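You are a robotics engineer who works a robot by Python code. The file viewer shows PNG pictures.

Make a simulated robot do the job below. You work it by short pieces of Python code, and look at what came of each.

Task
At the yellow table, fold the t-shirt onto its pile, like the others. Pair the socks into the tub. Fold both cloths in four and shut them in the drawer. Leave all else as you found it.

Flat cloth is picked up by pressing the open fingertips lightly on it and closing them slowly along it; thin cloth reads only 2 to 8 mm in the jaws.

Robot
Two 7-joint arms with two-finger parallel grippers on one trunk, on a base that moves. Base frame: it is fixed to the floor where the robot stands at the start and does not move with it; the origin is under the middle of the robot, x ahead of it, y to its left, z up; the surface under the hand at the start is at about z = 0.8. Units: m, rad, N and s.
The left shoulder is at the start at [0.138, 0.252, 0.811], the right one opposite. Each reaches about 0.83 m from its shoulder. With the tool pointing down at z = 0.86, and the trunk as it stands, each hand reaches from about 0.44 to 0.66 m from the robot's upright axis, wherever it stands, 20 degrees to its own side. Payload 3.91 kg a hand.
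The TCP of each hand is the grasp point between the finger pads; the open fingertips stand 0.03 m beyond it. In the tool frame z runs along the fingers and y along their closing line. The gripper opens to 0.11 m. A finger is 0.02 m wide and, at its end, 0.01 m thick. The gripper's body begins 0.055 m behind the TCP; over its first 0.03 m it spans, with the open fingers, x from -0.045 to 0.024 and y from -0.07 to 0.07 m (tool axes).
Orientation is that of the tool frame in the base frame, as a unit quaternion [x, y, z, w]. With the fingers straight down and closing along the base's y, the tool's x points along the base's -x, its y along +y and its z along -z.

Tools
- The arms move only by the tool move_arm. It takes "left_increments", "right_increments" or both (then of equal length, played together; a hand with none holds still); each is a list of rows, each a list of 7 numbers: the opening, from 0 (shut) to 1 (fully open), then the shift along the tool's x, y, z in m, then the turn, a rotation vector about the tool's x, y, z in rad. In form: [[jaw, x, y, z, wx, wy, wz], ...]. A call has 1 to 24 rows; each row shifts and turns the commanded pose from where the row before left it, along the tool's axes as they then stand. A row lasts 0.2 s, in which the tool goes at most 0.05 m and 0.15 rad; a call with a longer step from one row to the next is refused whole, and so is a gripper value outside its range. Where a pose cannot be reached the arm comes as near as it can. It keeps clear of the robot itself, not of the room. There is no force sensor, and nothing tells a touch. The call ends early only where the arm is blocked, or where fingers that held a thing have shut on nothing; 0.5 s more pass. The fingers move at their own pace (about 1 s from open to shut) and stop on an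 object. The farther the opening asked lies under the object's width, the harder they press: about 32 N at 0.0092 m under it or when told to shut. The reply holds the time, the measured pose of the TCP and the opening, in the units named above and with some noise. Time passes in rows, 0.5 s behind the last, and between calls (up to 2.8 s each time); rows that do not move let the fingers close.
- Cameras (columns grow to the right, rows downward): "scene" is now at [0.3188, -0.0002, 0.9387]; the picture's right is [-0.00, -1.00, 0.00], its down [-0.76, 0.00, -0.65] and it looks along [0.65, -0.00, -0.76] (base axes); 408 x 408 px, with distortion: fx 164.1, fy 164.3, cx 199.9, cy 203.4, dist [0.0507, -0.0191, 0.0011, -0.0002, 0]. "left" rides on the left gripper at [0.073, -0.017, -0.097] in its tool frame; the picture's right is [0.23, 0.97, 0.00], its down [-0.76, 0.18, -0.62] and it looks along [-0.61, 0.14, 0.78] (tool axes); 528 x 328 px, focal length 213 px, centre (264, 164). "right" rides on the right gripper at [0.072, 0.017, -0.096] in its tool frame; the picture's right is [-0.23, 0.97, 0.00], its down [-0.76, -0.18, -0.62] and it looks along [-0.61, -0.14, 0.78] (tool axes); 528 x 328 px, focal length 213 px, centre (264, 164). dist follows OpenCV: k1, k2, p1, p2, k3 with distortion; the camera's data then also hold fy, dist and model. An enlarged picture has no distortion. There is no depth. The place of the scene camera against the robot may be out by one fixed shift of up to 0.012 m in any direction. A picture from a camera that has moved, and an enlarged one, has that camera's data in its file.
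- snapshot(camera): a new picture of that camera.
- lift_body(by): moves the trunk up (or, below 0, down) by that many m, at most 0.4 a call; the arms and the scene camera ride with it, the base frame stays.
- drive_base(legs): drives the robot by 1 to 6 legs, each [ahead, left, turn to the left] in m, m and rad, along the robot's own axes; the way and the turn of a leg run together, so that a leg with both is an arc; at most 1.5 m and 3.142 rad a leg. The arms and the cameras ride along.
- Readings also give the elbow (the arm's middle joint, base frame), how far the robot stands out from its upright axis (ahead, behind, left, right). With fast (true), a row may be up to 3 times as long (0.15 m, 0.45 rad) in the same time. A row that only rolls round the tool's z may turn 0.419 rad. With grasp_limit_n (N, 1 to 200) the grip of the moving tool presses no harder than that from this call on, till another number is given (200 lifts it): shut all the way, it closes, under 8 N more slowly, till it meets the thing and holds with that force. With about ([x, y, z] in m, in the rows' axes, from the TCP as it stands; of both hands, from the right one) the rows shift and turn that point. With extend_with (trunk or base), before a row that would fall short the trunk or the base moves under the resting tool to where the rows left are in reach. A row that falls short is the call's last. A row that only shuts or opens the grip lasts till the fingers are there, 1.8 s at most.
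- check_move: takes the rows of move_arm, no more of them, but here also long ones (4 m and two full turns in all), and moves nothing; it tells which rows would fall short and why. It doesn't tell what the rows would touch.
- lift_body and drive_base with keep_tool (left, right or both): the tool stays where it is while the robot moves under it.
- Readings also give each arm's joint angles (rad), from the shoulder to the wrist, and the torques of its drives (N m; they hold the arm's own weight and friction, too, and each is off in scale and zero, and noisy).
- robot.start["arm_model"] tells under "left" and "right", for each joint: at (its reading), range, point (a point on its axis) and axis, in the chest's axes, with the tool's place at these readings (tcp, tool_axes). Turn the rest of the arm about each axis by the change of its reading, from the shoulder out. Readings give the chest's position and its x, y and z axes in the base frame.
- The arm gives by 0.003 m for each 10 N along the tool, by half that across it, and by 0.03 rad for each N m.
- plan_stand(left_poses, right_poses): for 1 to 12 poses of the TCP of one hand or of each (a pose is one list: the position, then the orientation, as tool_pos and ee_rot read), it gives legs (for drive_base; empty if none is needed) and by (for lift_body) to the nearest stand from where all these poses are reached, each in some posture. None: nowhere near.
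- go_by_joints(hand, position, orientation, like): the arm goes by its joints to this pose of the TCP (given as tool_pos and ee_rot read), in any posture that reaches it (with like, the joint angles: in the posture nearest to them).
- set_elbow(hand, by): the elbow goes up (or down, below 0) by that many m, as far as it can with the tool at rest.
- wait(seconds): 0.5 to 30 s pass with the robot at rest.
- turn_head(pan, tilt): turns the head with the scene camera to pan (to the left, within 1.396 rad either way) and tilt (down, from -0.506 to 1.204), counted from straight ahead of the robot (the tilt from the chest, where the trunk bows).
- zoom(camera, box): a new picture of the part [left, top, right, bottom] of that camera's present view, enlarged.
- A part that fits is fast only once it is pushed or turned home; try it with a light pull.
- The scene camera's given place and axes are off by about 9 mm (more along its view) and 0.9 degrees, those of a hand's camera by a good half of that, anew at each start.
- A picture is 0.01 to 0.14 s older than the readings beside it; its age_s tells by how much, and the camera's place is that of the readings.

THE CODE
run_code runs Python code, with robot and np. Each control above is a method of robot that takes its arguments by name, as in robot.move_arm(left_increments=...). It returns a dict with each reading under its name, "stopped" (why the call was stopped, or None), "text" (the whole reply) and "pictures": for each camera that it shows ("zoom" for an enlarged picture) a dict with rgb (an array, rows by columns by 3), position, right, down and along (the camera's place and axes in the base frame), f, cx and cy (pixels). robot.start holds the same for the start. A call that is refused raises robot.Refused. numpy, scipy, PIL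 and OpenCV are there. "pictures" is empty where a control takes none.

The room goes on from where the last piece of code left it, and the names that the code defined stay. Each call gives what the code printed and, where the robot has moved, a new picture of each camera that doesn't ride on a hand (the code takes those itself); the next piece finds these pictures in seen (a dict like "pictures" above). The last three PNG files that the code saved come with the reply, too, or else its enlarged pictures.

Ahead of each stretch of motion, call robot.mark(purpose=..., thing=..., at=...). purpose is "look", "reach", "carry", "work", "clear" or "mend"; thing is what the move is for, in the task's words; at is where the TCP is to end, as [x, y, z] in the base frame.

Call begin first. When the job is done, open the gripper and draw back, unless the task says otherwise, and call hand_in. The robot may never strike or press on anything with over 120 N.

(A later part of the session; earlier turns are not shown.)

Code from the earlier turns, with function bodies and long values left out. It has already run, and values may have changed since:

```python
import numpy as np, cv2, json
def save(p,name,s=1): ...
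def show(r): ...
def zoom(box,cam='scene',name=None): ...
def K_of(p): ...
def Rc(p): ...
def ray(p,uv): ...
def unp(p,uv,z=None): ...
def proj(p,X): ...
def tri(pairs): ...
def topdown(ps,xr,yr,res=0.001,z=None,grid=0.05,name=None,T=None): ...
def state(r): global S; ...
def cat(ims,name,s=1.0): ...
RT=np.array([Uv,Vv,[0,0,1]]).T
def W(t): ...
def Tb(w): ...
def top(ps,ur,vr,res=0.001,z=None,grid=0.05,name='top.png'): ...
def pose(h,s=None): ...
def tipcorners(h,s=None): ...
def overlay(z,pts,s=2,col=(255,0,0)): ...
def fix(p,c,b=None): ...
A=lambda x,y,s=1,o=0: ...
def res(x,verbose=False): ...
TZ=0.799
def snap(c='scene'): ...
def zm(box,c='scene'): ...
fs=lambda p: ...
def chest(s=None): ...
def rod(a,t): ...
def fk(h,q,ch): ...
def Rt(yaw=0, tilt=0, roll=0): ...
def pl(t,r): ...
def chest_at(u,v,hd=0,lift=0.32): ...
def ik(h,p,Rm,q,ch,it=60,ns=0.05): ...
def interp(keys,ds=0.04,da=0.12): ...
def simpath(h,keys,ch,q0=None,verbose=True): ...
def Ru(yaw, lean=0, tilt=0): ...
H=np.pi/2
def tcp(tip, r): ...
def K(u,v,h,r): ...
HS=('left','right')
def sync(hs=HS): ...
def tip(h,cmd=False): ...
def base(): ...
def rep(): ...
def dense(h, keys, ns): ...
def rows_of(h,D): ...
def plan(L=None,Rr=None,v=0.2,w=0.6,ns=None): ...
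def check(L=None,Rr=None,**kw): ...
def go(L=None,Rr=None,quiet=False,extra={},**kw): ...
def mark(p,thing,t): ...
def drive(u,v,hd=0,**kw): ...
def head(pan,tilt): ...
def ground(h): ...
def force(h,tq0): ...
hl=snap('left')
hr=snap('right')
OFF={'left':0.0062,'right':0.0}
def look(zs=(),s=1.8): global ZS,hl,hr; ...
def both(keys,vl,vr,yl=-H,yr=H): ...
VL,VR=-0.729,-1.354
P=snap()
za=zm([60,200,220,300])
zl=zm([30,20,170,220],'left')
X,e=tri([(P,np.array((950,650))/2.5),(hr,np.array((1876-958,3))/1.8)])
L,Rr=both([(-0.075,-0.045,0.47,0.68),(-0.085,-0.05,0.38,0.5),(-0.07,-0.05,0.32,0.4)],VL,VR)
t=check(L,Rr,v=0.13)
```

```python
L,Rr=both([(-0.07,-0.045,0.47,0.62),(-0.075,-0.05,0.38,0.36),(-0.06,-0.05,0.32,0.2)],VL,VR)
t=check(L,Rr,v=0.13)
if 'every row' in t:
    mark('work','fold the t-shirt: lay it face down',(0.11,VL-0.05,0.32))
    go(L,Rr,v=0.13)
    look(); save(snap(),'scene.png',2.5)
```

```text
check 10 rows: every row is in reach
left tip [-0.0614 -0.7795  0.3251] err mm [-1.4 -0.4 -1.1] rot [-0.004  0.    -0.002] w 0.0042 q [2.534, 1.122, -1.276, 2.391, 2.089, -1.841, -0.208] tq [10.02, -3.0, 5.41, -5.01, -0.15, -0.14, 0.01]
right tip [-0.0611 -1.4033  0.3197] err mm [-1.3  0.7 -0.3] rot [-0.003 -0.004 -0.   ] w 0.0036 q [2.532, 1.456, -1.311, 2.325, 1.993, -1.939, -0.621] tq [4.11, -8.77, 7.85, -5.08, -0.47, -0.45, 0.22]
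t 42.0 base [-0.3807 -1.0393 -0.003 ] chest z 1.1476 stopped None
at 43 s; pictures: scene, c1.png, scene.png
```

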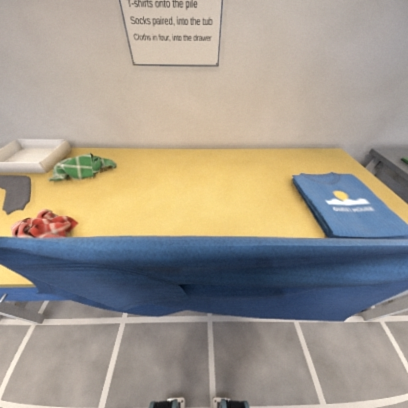

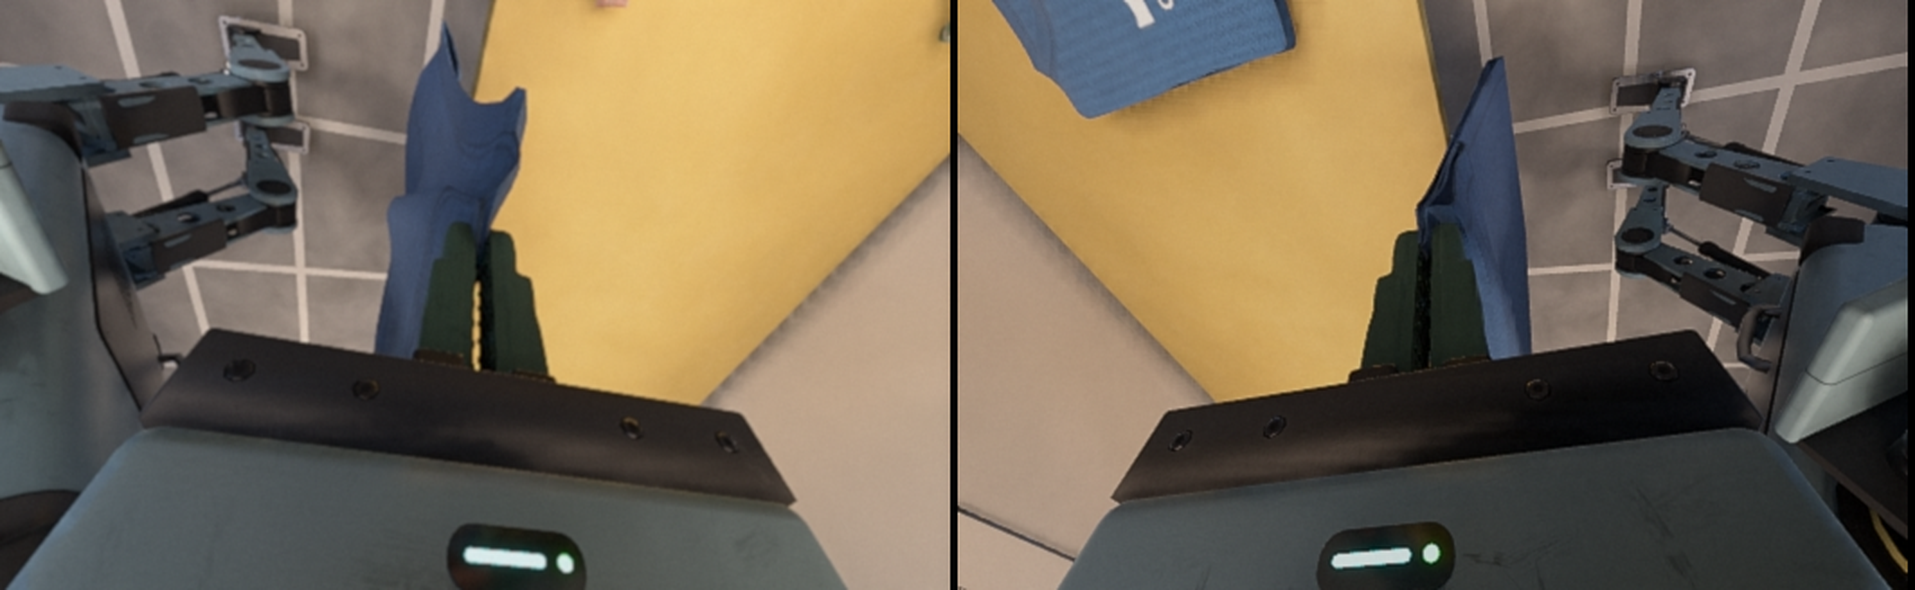

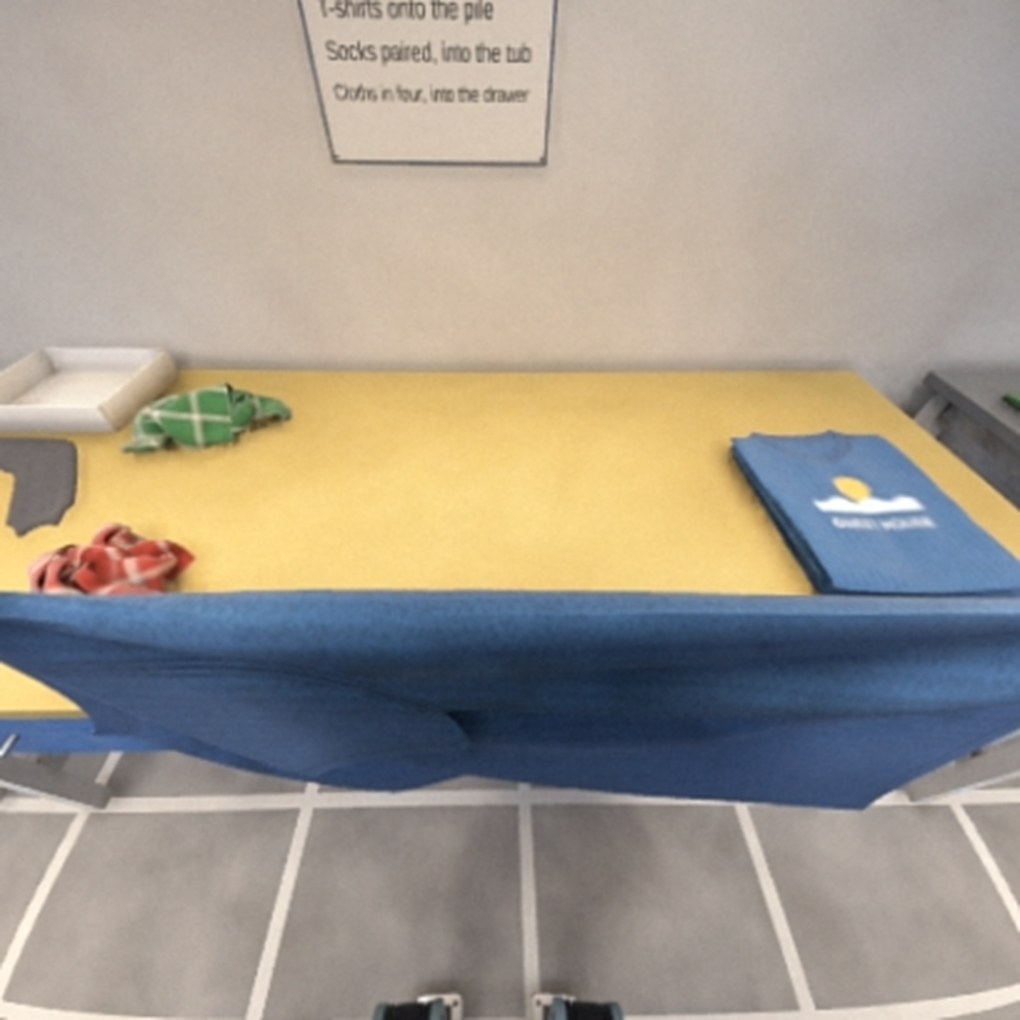

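```python
b=base()
for a,c in [((292,105),(1616,255)),((297,200),(1624,160)),((178,358),(1738,335)),((268,186),(1652,132))]:
    X,e=tri([(hl,np.array(a)/1.8),(hr,np.array((c[0]-958,c[1]))/1.8)]); print(Tb(X)-[b[0],b[1],0],e)
# body outline on the middle plane
def onv(p,uv,v):
    d=ray(p,uv)@RT; o=Tb(p['position']); return o+d*((v-o[1])/d[:,1])[:,None]
print(onv(hl,np.array([(85,160),(100,230),(130,320),(160,375)])/1.8,b[1]+0.05)-[b[0],b[1],0])
print(onv(hr,np.array([(1805-958,240),(1780-958,310),(1765-958,420),(1738-958,335)])/1.8,b[1]-0.05)-[b[0],b[1],0])
```

```text
[0.1364 0.1121 0.4537] [array([-1.9, -0.2]), array([-1.5, -0. ])]
[ 0.1284 -0.0951  0.4151] [array([-1.9, -0.1]), array([-2.1,  0.2])]
[ 0.0758 -0.0709  0.8908] [array([ 0.6, -0.2]), array([0.6, 0.1])]
[ 0.0578 -0.1121  0.3297] [array([-0.7, -0. ]), array([-0.8,  0. ])]
[[-0.0853  0.05    0.6505]
 [ 0.0024  0.05    0.8154]
 [ 0.0835  0.05    0.9533]
 [ 0.1273  0.05    1.0146]]
[[-0.0766 -0.05    0.6838]
 [ 0.0089 -0.05    0.8292]
 [ 0.0814 -0.05    0.9858]
 [ 0.0657 -0.05    0.8703]]
at 43 s; pictures: none, as the robot has not moved
```

```python
mark('work','fold the t-shirt: lay it face down',(0.50,VL-0.05,0.01))
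drive(-0.18,-1.05,0)
vl,vr=tip('left')[1],tip('right')[1]; print(tip('left'),tip('right'))
save(snap(),'scene.png',2)
dv=vl-vr; vm=-1.0915
L,Rr=both([(0.26,0,0.19,0.1),(0.39,0,0.07,0.0),(0.47,0,0.022,0),(0.50,0,0.008,0)],vm+0.3125,vm-0.3125)
t=check(L,Rr,v=[0.15,0.15,0.12,0.07])
if 'every row' in t:
    go(L,Rr,v=[0.15,0.15,0.12,0.07])
    look(); P=snap(); top([P],(-0.1,0.7),(-1.6,-0.55))
```

```text
base [-0.1842 -1.0472 -0.007 ] None
[ 0.134  -0.7904  0.3263] [ 0.1338 -1.4139  0.3206]
check 20 rows: every row is in reach
left tip [ 0.5014 -0.7795  0.015 ] err mm [ 1.3 -0.5  0.8] rot [-0.    -0.003 -0.003] w 0.0042 q [1.869, 0.314, -1.573, 0.592, 1.525, -1.408, -1.288] tq [28.11, 1.01, 4.28, -0.81, -0.1, 0.03, 0.06]
right tip [ 0.4997 -1.4037  0.0083] err mm [-0.3  0.2  0.3] rot [ 0.003 -0.    -0.003] w 0.0036 q [1.864, 0.333, -1.599, 0.363, 1.593, -1.389, -1.543] tq [15.17, -0.47, 3.98, -0.92, -0.29, -0.18, 0.33]
t 50.5 base [-0.184  -1.0472 -0.007 ] chest z 1.1474 stopped None
at 51 s; pictures: scene, scene.png, c1.png, top.png
```

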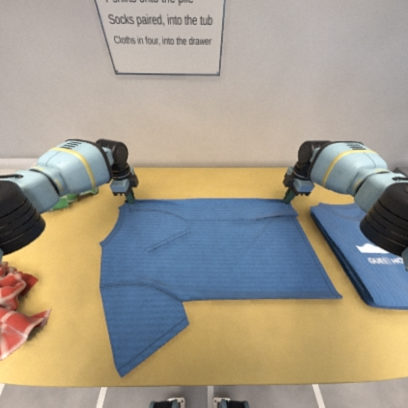

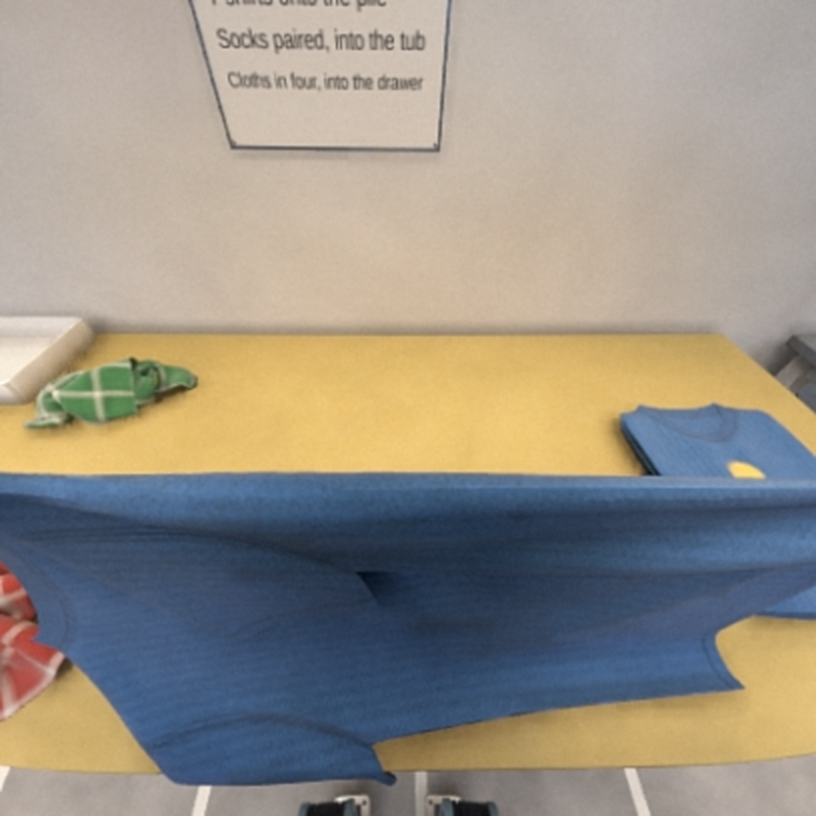

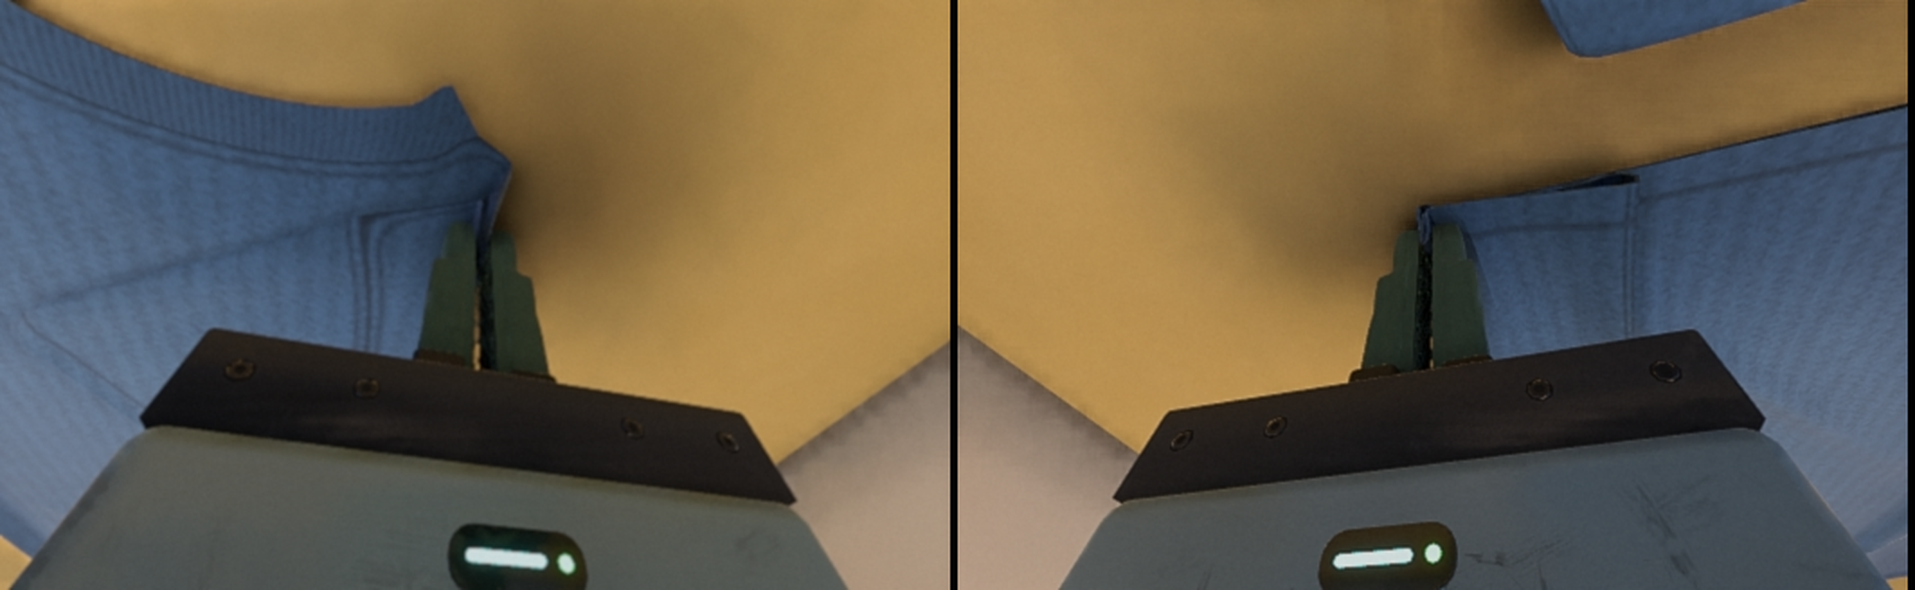

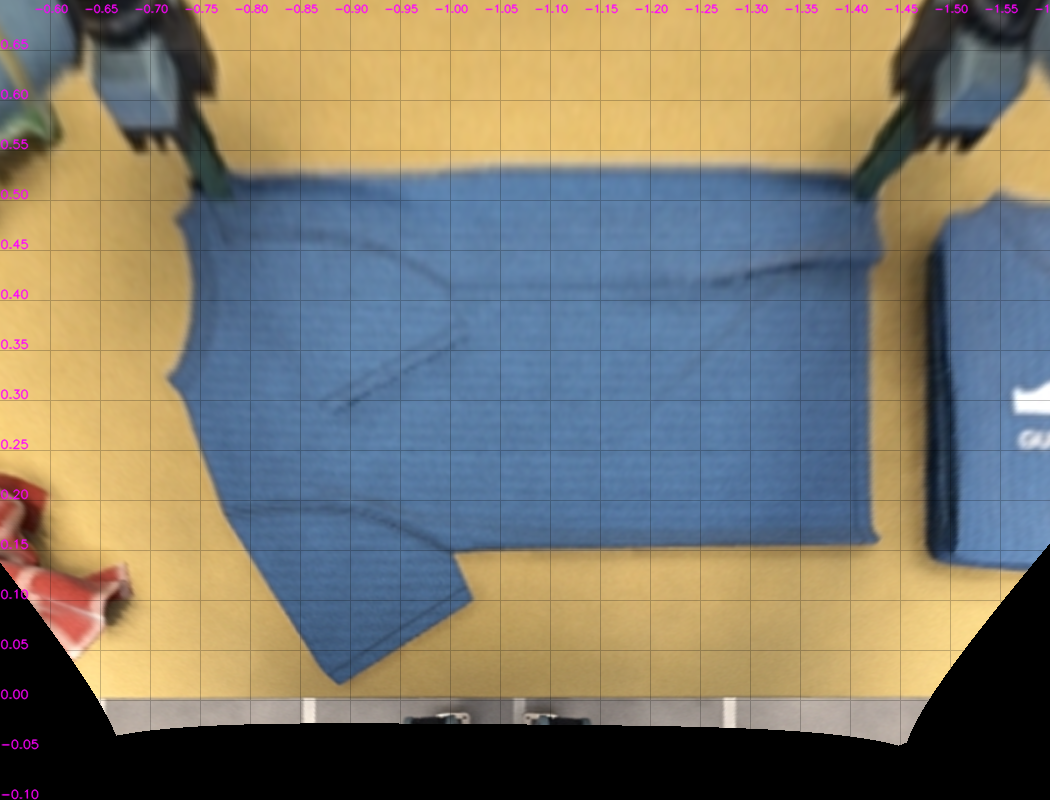

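```python
vl,vr=vm+0.3125,vm-0.3125
mark('clear','the t-shirt',(0.40,vl,0.12))
L,Rr=both([(0.501,0,0.012,0,0.028),(0.505,0,0.05,0,0.03),(0.40,0,0.13,0,0.04)],vl,vr)
go(L,Rr,ns=[2,2,4])
P=snap(); za=zm([80,180,220,385]); zb=zm([210,180,360,330]); top([P,za,zb],(-0.05,0.65),(-1.55,-0.6),res=0.0007)
look()
```

```text
left tip [ 0.3998 -0.7784  0.1362] err mm [-0.2  0.5 -0. ] rot [ 0.003  0.003 -0.005] w 0.0405 q [2.073, 0.724, -1.583, 1.442, 1.595, -1.592, -0.853] tq [23.48, -0.71, 8.99, -1.26, 0.08, -0.12, 0.05]
right tip [ 0.4006 -1.4042  0.1299] err mm [ 0.5 -0.3 -0.1] rot [ 0.003 -0.003  0.002] w 0.0399 q [2.084, 0.852, -1.62, 1.379, 1.604, -1.562, -1.051] tq [11.69, -3.32, 11.24, -1.5, -0.18, -0.34, 0.22]
t 53.2 base [-0.184  -1.0472 -0.007 ] chest z 1.1479 stopped None
at 53 s; pictures: scene, top.png, c1.png
```

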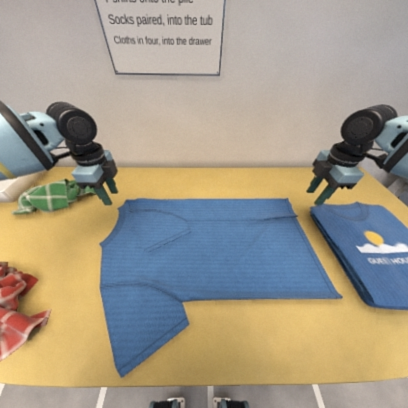

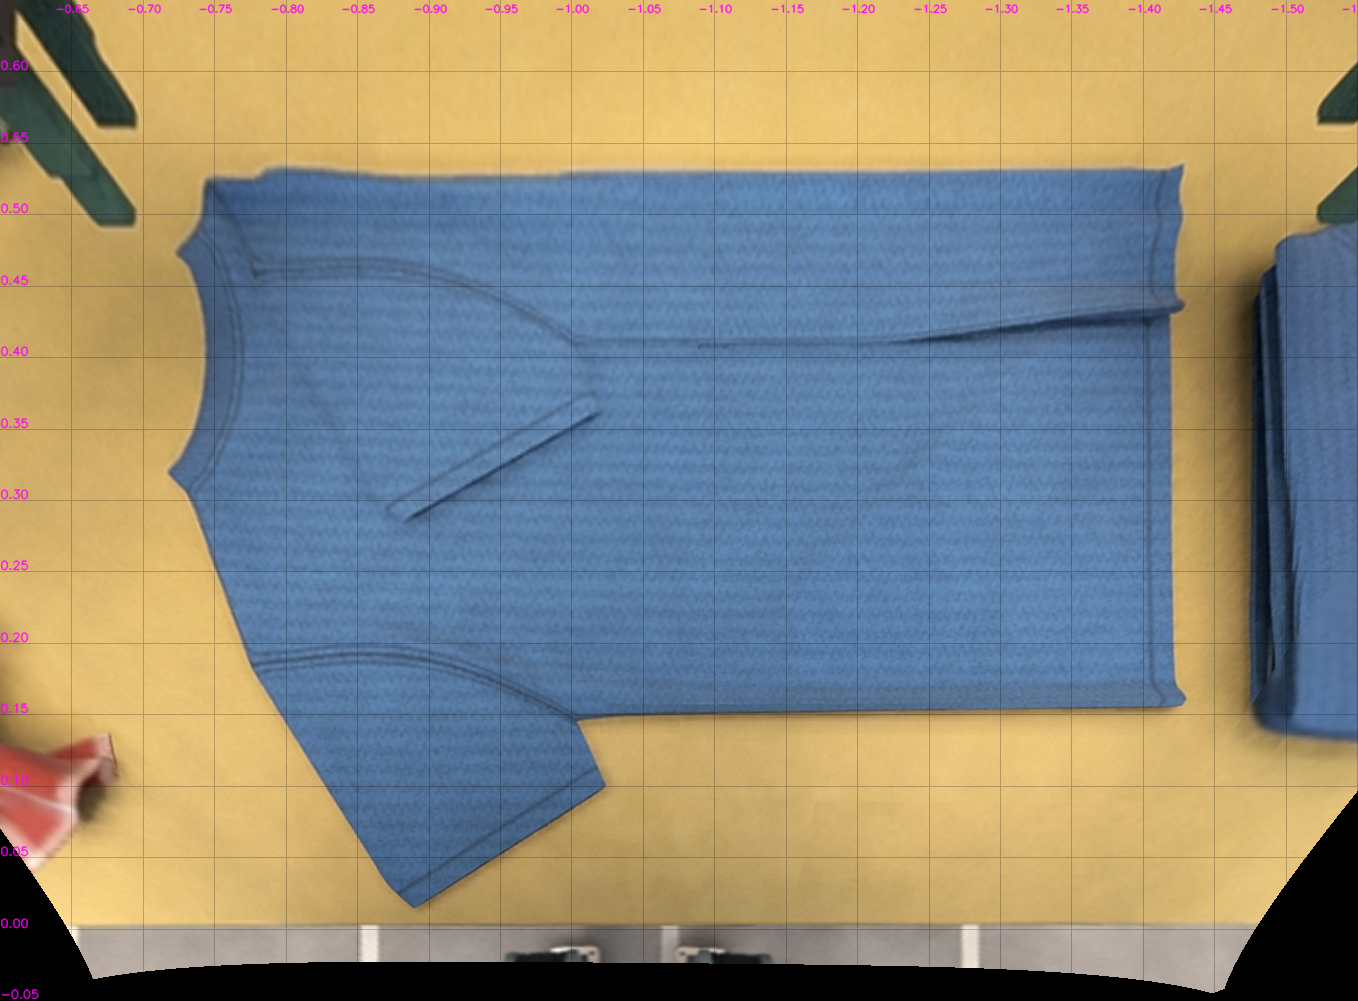

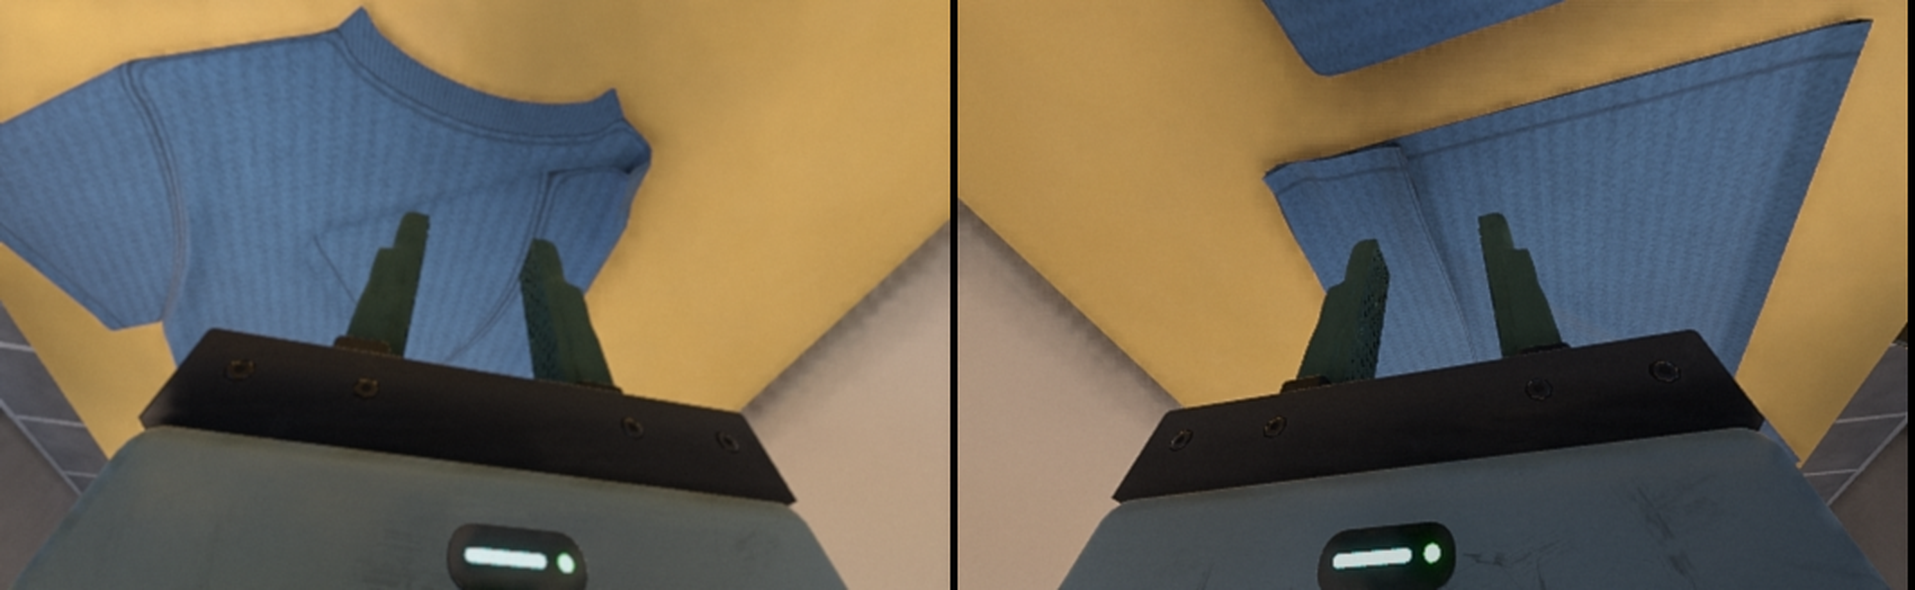

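```python
def hk(h,u,v,z,r,j=None): return (u,v,z+OFF[h],r,j)
L=[hk('left',0.16,-0.86,0.10,Ru(-H),0.045),hk('left',0.055,-0.893,0.025,Ru(-H),0.045)]
Rr=[hk('right',0.24,-1.405,0.09,Ru(H),0.04),hk('right',0.184,-1.405,0.025,Ru(H),0.04)]
check(L,Rr)
for bu,bv in ((-0.184,-1.047),(-0.235,-1.13)):
    ch=chest_at(bu,bv)
    simpath('left',[K(0.055,-0.893,0,Ru(-H)),K(0.258,-0.893,0.17,Ru(-H)),K(0.43,-0.893,0.01,Ru(-H))],ch)
    simpath('right',[K(0.184,-1.405,0,Ru(H)),K(0.26,-1.405,0.06,Ru(H,-0.3)),K(0.316,-1.405,0.015,Ru(H,-0.6))],ch)
```

```text
check 11 rows: left hand would fall short: row 9, 10, 11 (row 9: joint 4 at its end (1 is at the shoulder); short by 0.023 m and 0.0 rad; the last pose is in reach with the trunk moved by 0.05 m; with extend_with the robot looks for a place from which the rows are in reach)
l [ 0.05 -0.89  0.83] err 0.018 0.03 (max 0.018 0.03) q [ 1.67  0.71 -1.79  2.51  1.07 -1.55  0.28] elb [ 0.13 -0.6   1.03]
l [ 0.26 -0.89  1.  ] err 0.000 0.00 (max 0.008 0.02) q [ 2.13  0.7  -1.53  2.01  1.68 -1.63 -0.25] elb [ 0.15 -0.6   1.17]
l [ 0.43 -0.89  0.84] err 0.000 0.00 (max 0.000 0.00) q [ 1.87  0.38 -1.64  1.16  1.48 -1.4  -0.78] elb [ 0.2  -0.7   1.08]
r [ 0.18 -1.4   0.83] err 0.000 0.00 (max 0.000 0.00) q [ 1.75  1.35 -1.66  2.21  1.29 -1.31 -0.67] elb [-0.02 -1.62  1.11]
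r [ 0.27 -1.4   0.89] err 0.000 0.00 (max 0.000 0.00) q [ 1.89  1.05 -1.58  1.72  1.66 -1.68 -0.89] elb [ 0.07 -1.57  1.11]
r [ 0.33 -1.4   0.84] err 0.000 0.00 (max 0.000 0.00) q [ 1.84  0.67 -1.69  1.02  1.78 -1.85 -1.21] elb [ 0.15 -1.48  1.08]
l [ 0.05 -0.89  0.83] err 0.000 0.00 (max 0.000 0.00) q [ 1.7   1.1  -1.74  2.51  1.1  -1.43 -0.11] elb [-0.   -0.6   1.08]
l [ 0.26 -0.89  1.  ] err 0.000 0.00 (max 0.000 0.00) q [ 2.11  0.85 -1.51  1.86  1.65 -1.67 -0.55] elb [ 0.07 -0.65  1.16]
l [ 0.43 -0.89  0.84] err 0.000 0.00 (max 0.000 0.00) q [ 1.86  0.37 -1.58  0.82  1.5  -1.41 -1.11] elb [ 0.15 -0.79  1.08]
r [ 0.18 -1.4   0.83] err 0.000 0.00 (max 0.000 0.00) q [ 1.8   1.04 -1.68  2.09  1.31 -1.36 -0.49] elb [ 0.02 -1.65  1.09]
r [ 0.27 -1.4   0.89] err 0.000 0.00 (max 0.000 0.00) q [ 1.93  0.78 -1.62  1.54  1.71 -1.66 -0.81] elb [ 0.09 -1.6   1.11]
r [ 0.33 -1.4   0.84] err 0.000 0.00 (max 0.000 0.00) q [ 1.85  0.33 -1.7   0.62  1.8  -1.89 -1.27] elb [ 0.15 -1.46  1.07]
at 53 s; pictures: scene
```

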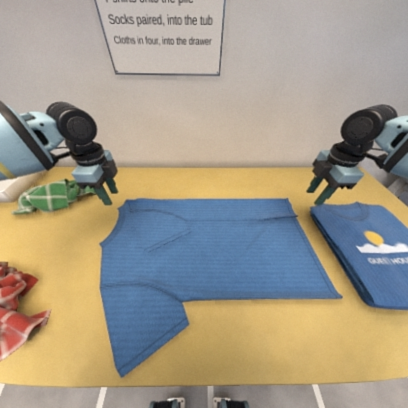

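```python
mark('reach','the t-shirt: near sleeve and hem corner',(0.055,-0.893,0.02))
drive(-0.247,-1.07,0)
P=snap(); za=zm([80,180,220,360]); zb=zm([210,180,360,330]); top([P,za,zb],(-0.05,0.65),(-1.55,-0.6),res=0.0007)
L=[hk('left',0.16,-0.87,0.10,Ru(-H),0.045),hk('left',0.055,-0.893,0.02,Ru(-H),0.045)]
Rr=[hk('right',0.24,-1.405,0.09,Ru(H),0.04),hk('right',0.184,-1.405,0.02,Ru(H),0.04)]
if 'every' in check(L,Rr):
    go(L,Rr)
def lookg(s=1.8):
    global hl,hr
    hl=snap('left'); hr=snap('right'); cat([overlay(hl,ground('left'),s),overlay(hr,ground('right'),s)],'c1.png')
lookg()
```

```text
base [-0.248  -1.0767  0.001 ] None
check 9 rows: every row is in reach
left tip [ 0.0565 -0.893   0.025 ] err mm [ 1.5 -0.1 -1.2] rot [ 0.003 -0.     0.002] w 0.0435 q [1.831, 0.846, -1.745, 2.463, 1.229, -1.478, 0.075] tq [13.69, 0.37, 6.42, 1.19, -0.01, -0.07, 0.01]
right tip [ 0.1834 -1.4057  0.02  ] err mm [-0.6 -0.7 -0. ] rot [0.    0.    0.002] w 0.0399 q [1.89, 1.175, -1.714, 2.028, 1.396, -1.349, -0.691] tq [7.95, -1.14, 10.86, 0.46, -0.16, -0.34, 0.25]
t 57.7 base [-0.2482 -1.0768  0.001 ] chest z 1.1472 stopped None
at 58 s; pictures: scene, top.png, c1.png
```

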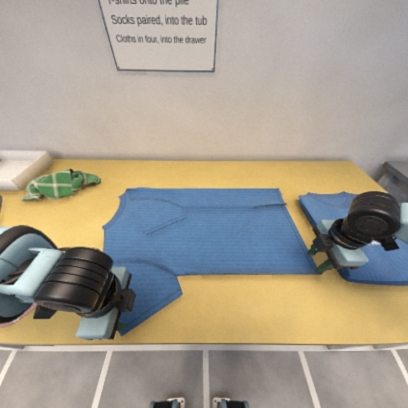

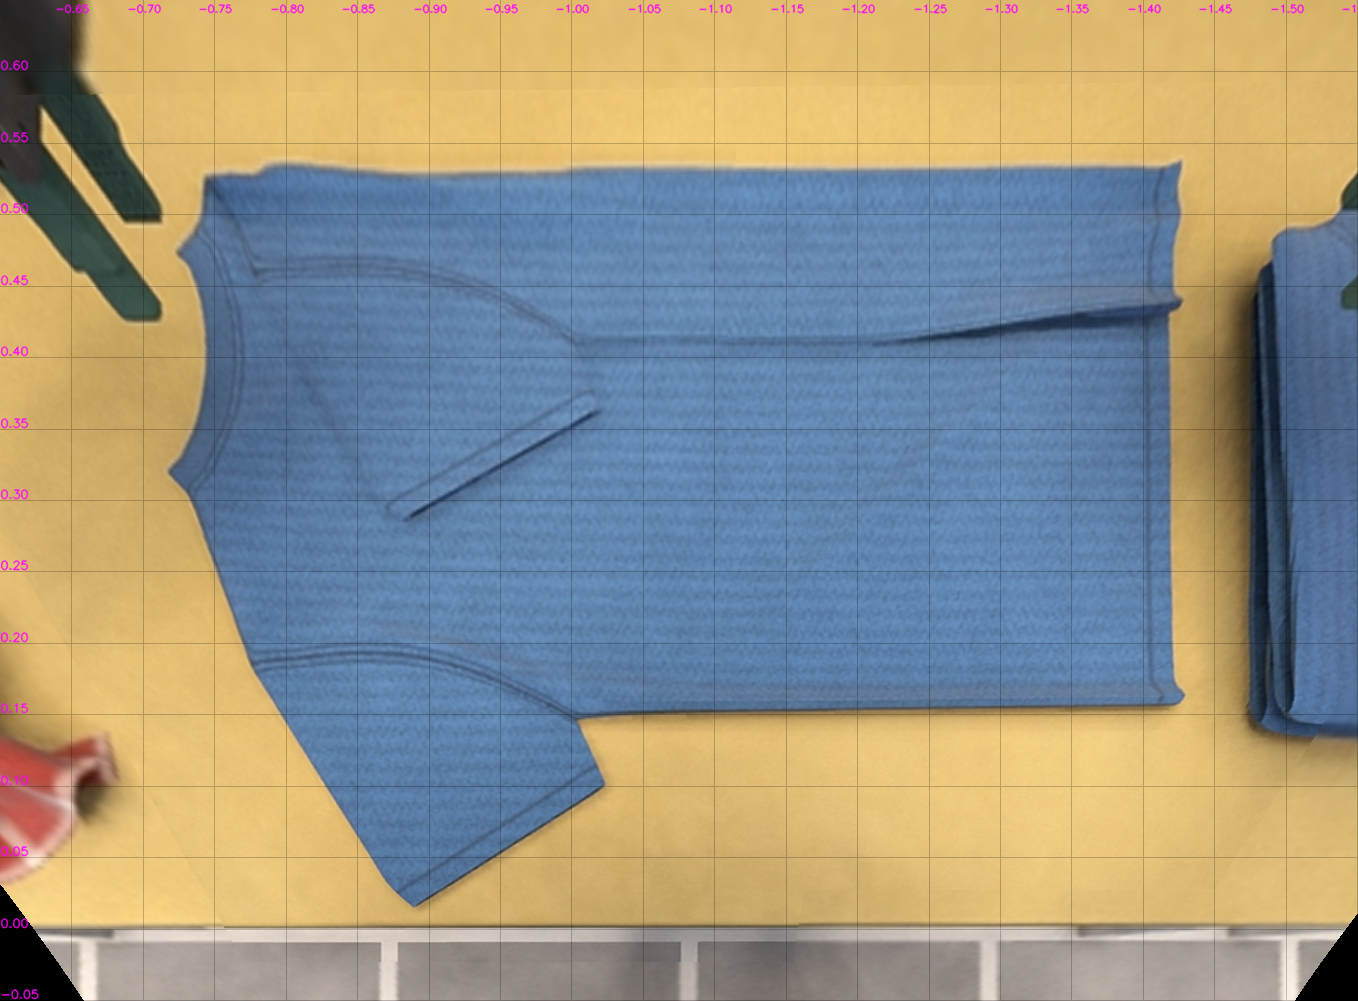

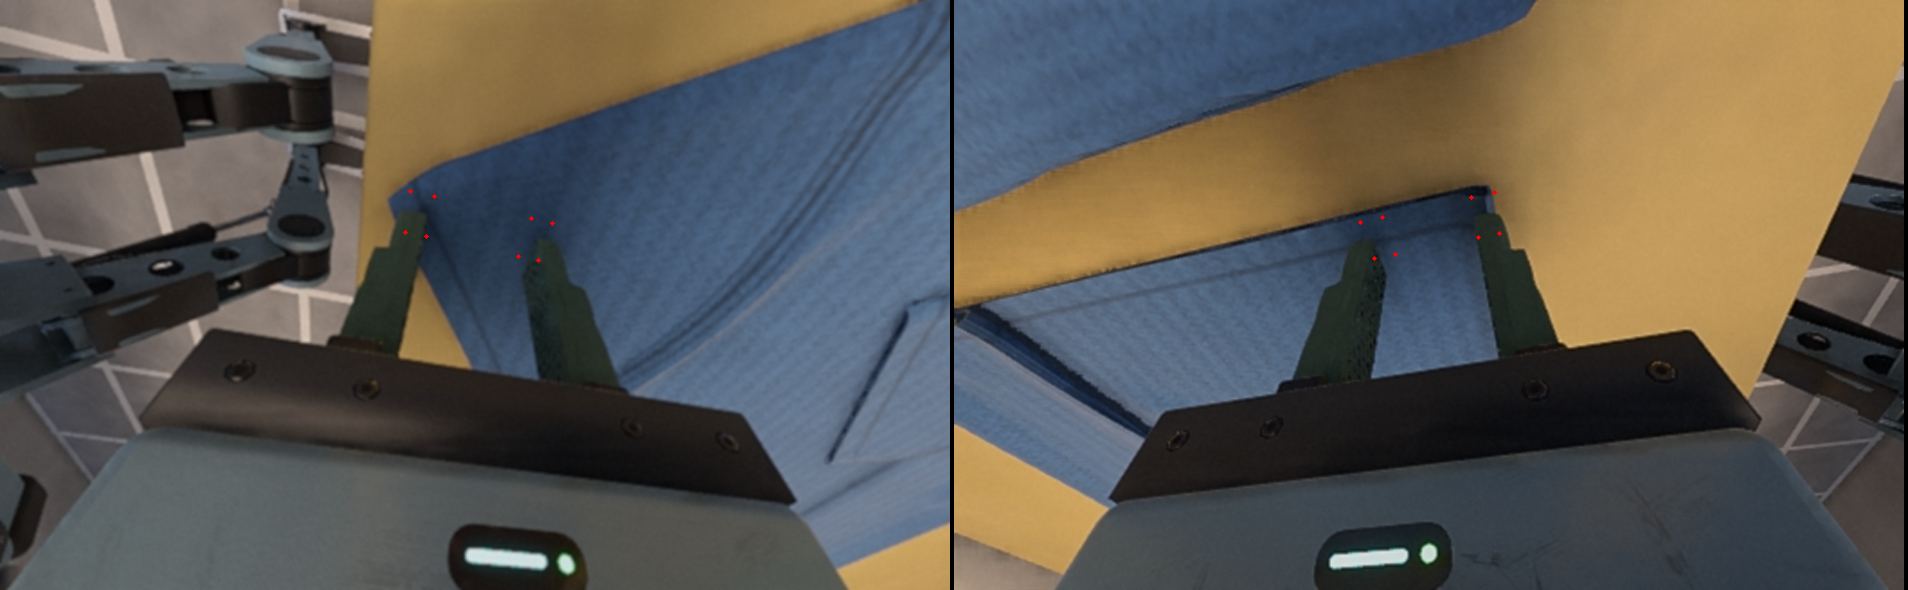

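```python
mark('reach','the t-shirt: near sleeve and hem corner',(0.055,-0.893,0))
go([hk('left',0.054,-0.893,-0.002,Ru(-H))],[hk('right',0.185,-1.403,-0.003,Ru(H))],ns=[3])
ez={h:tip(h)[2]-tip(h,True)[2] for h in HS}; print(ez)
if min(ez.values())>0.0012:
    mark('work','pinch the t-shirt',(0.073,-0.893,0))
    go([hk('left',0.069,-0.893,-0.002,Ru(-H),0.015),hk('left',0.073,-0.893,-0.002,Ru(-H),0),hk('left',0.073,-0.893,-0.002,Ru(-H),0)],
       [hk('right',0.1975,-1.403,-0.003,Ru(H),0.015),hk('right',0.202,-1.403,-0.003,Ru(H),0),hk('right',0.202,-1.403,-0.003,Ru(H),0)],ns=[5,1,1])
look()
```

```text
left tip [ 0.0551 -0.893   0.0055] err mm [ 1.  -0.2  1.3] rot [ 0.004 -0.004  0.002] w 0.0435 q [1.799, 0.838, -1.796, 2.438, 1.161, -1.443, 0.075] tq [11.58, 0.42, 4.58, 1.22, 0.15, 0.11, -0.02]
right tip [ 0.1845 -1.4034  0.0004] err mm [-0.6 -0.4  3.4] rot [-0.    -0.003  0.002] w 0.0399 q [1.848, 1.15, -1.726, 2.0, 1.36, -1.309, -0.684] tq [5.32, -1.33, 7.35, 0.05, -0.2, 0.04, 0.29]
t 58.7 base [-0.2482 -1.0768  0.001 ] chest z 1.1483 stopped None
{'left': np.float64(0.001300540041583198), 'right': np.float64(0.0034001200100808315)}
left tip [ 0.0724 -0.8933  0.0055] err mm [-0.7 -0.3  1.3] rot [ 0.001 -0.004 -0.003] w 0.0033 q [1.81, 0.834, -1.78, 2.386, 1.189, -1.431, 0.017] tq [13.03, 1.41, 5.13, 0.14, -0.27, -0.13, -0.01]
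right tip [ 0.2012 -1.4031  0.0002] err mm [-0.9  0.   3.2] rot [-0.003 -0.005  0.005] w 0.0024 q [1.848, 1.115, -1.714, 1.943, 1.37, -1.312, -0.71] tq [6.44, -0.92, 8.44, -0.99, -0.54, -0.05, 0.28]
t 60.3 base [-0.2482 -1.0768  0.001 ] chest z 1.1481 stopped None
at 60 s; pictures: scene, c1.png
```

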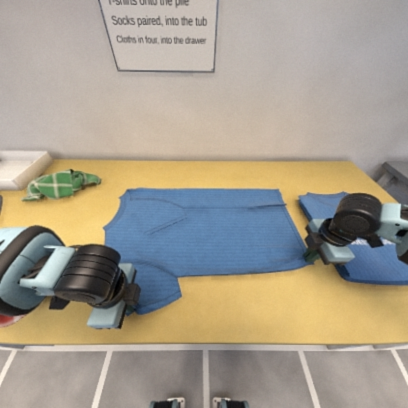

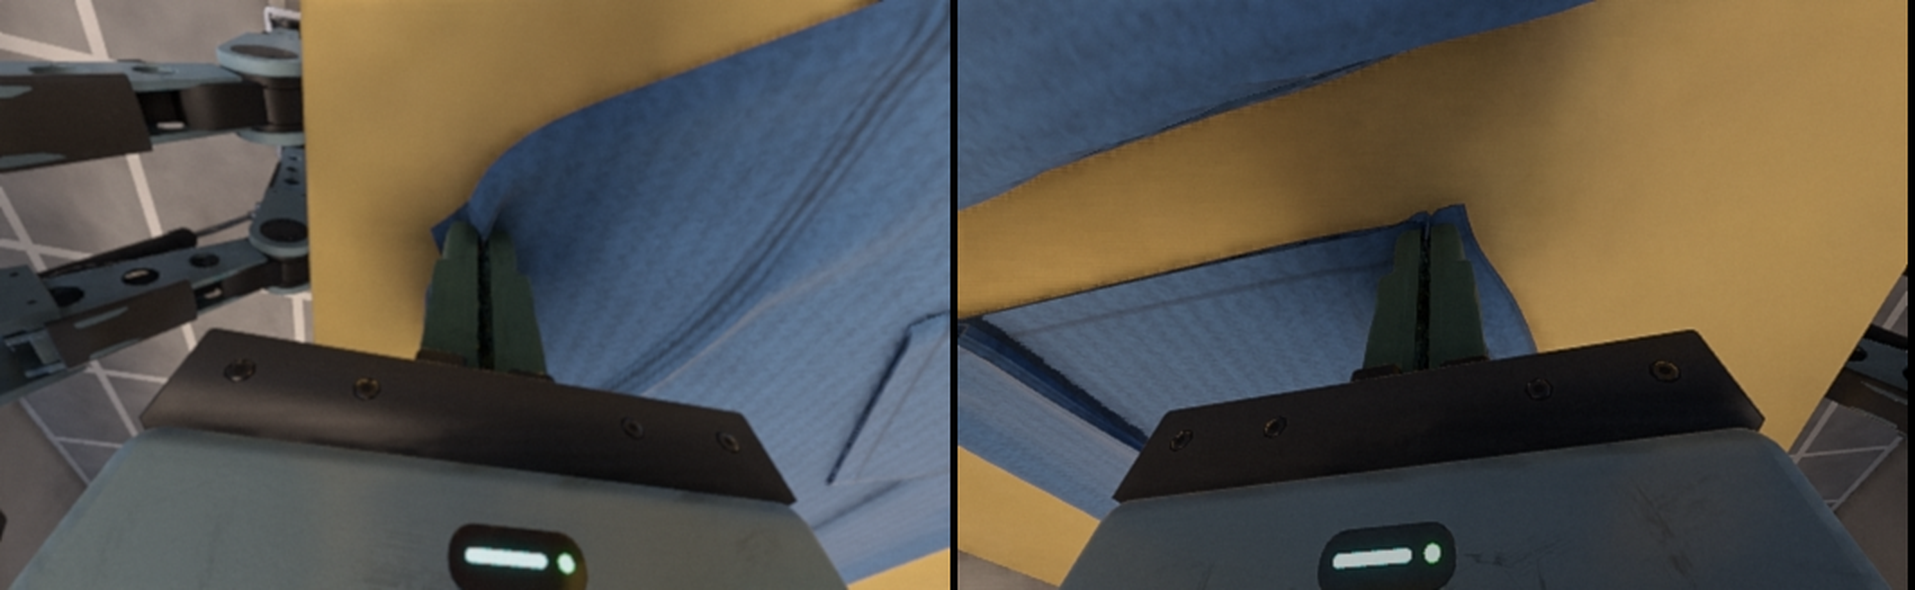

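```python
L=[];Rr=[]
for a,k in ((35,0.93),(70,0.88),(105,0.88),(140,0.92),(172,0.95)):
    a=np.radians(a)
    L.append(hk('left',0.258-0.183*k*np.cos(a),-0.893,0.183*k*np.sin(a),Ru(-H)))
    Rr.append(hk('right',0.263-0.062*np.cos(a),-1.403,0.06*np.sin(a)+0.012*a/np.pi,Ru(H,-0.45*a/np.pi)))
if 'every' in check(L,Rr,v=0.14):
    mark('work','fold the t-shirt: second side',L[-1])
    go(L,Rr,v=0.14)
    look(); P=snap(); za=zm([80,170,220,310]); zb=zm([210,170,350,310]); top([P,za,zb],(0.05,0.65),(-1.55,-0.6),res=0.0007)
```

```text
check 20 rows: every row is in reach
left tip [ 0.4314 -0.8925  0.0308] err mm [1.1 0.3 0.4] rot [ 0.005 -0.006 -0.   ] w 0.0033 q [1.897, 0.18, -1.587, 0.635, 1.515, -1.435, -1.117] tq [28.09, -0.66, 4.78, -0.94, -0.09, 0.04, -0.1]
right tip [ 0.3239 -1.4034  0.02  ] err mm [-0.6 -0.3  0.2] rot [-0.003 -0.003  0.003] w 0.0024 q [1.887, 0.501, -1.702, 0.768, 1.737, -1.749, -1.3] tq [13.87, -1.64, 7.22, -1.59, 0.07, -0.88, 0.28]
t 64.8 base [-0.2482 -1.0768  0.001 ] chest z 1.1475 stopped None
at 65 s; pictures: scene, c1.png, top.png
```

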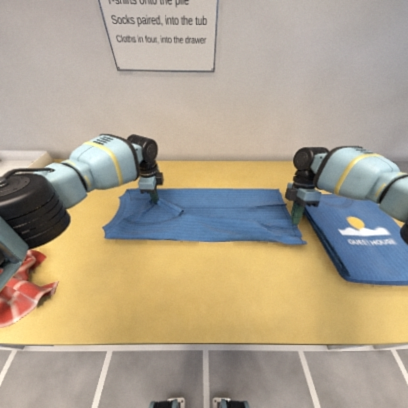

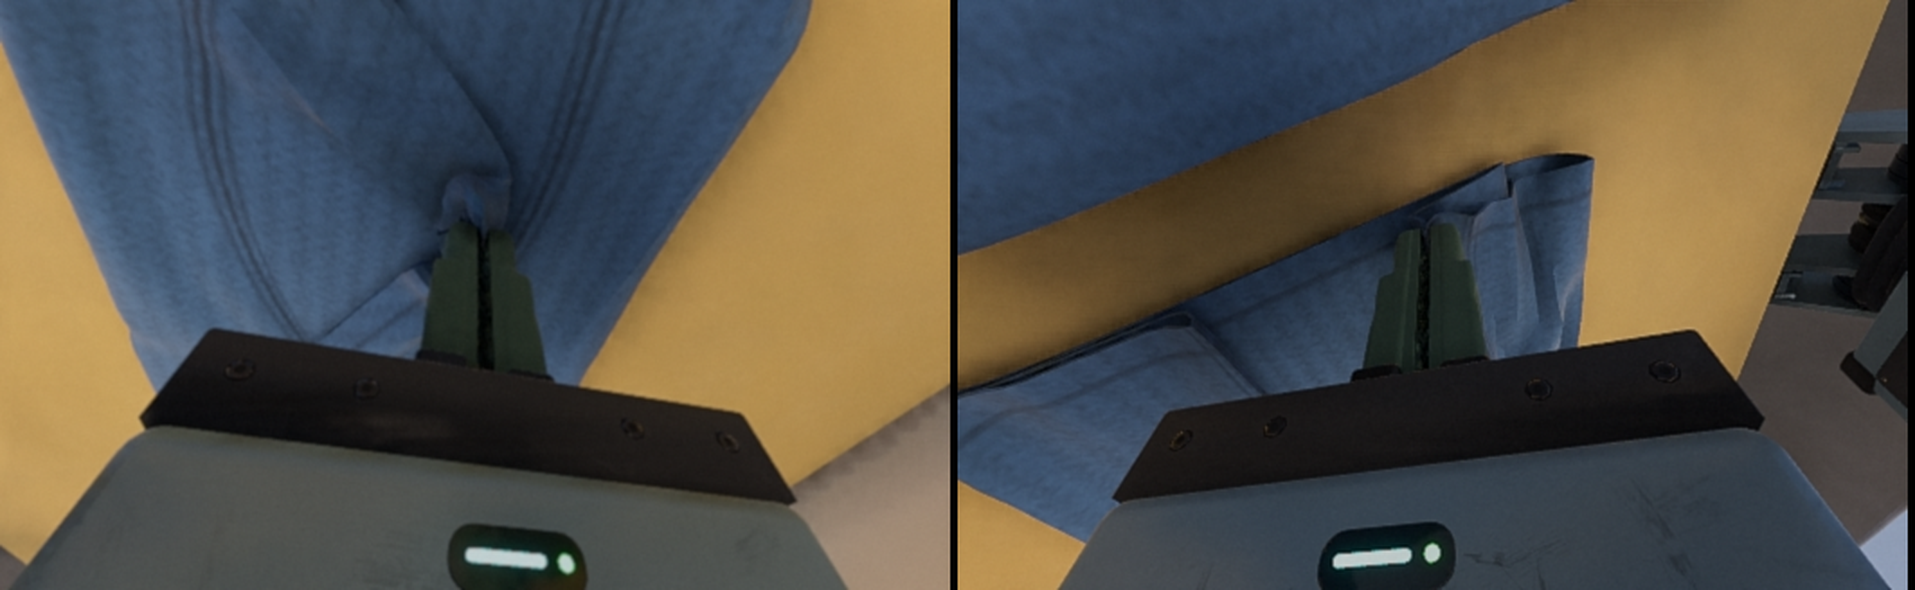

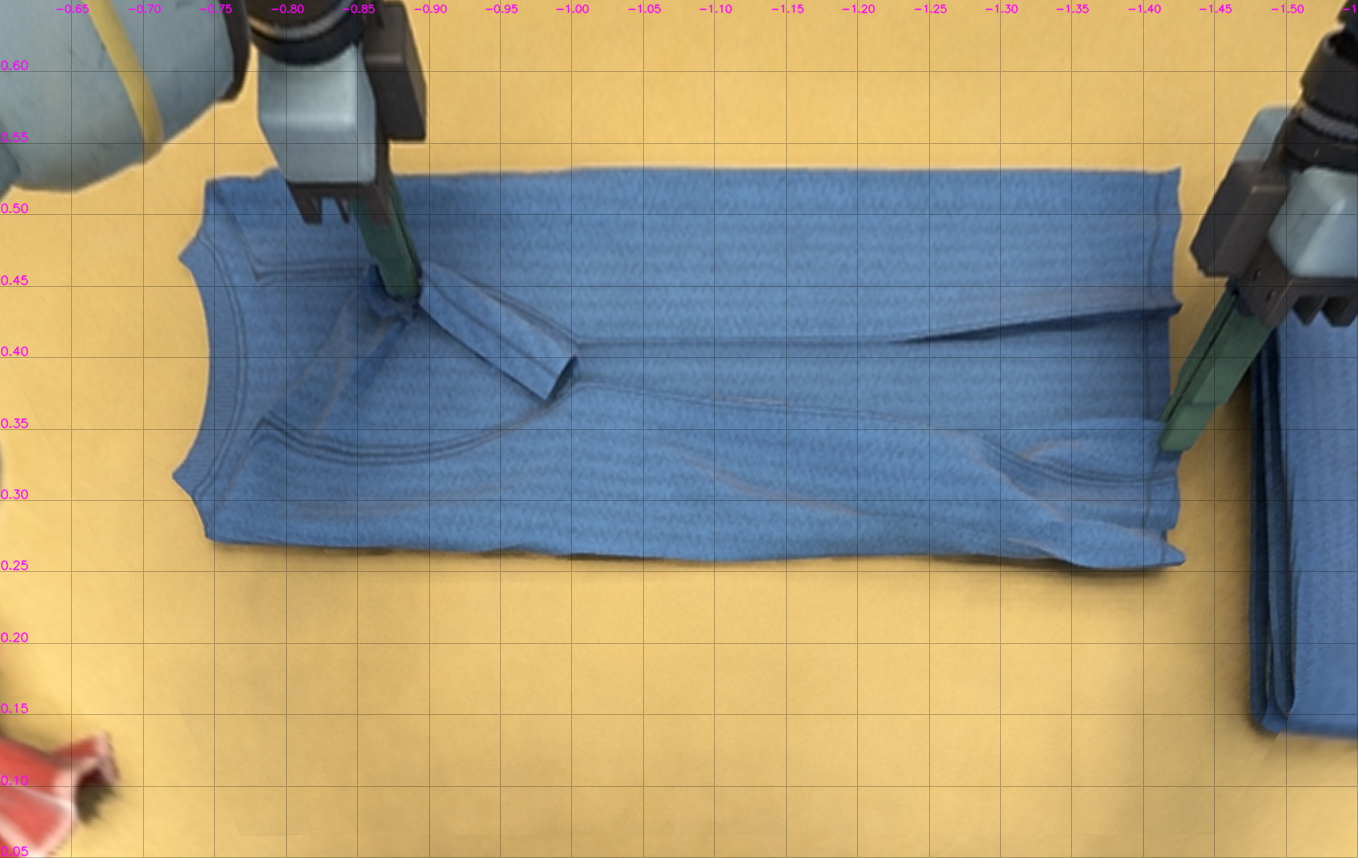

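```python
cat([zm([200,60,380,220],'right'),zm([255,195,325,255])],'c1.png',2)
```

```text
at 65 s; pictures: c1.png
```

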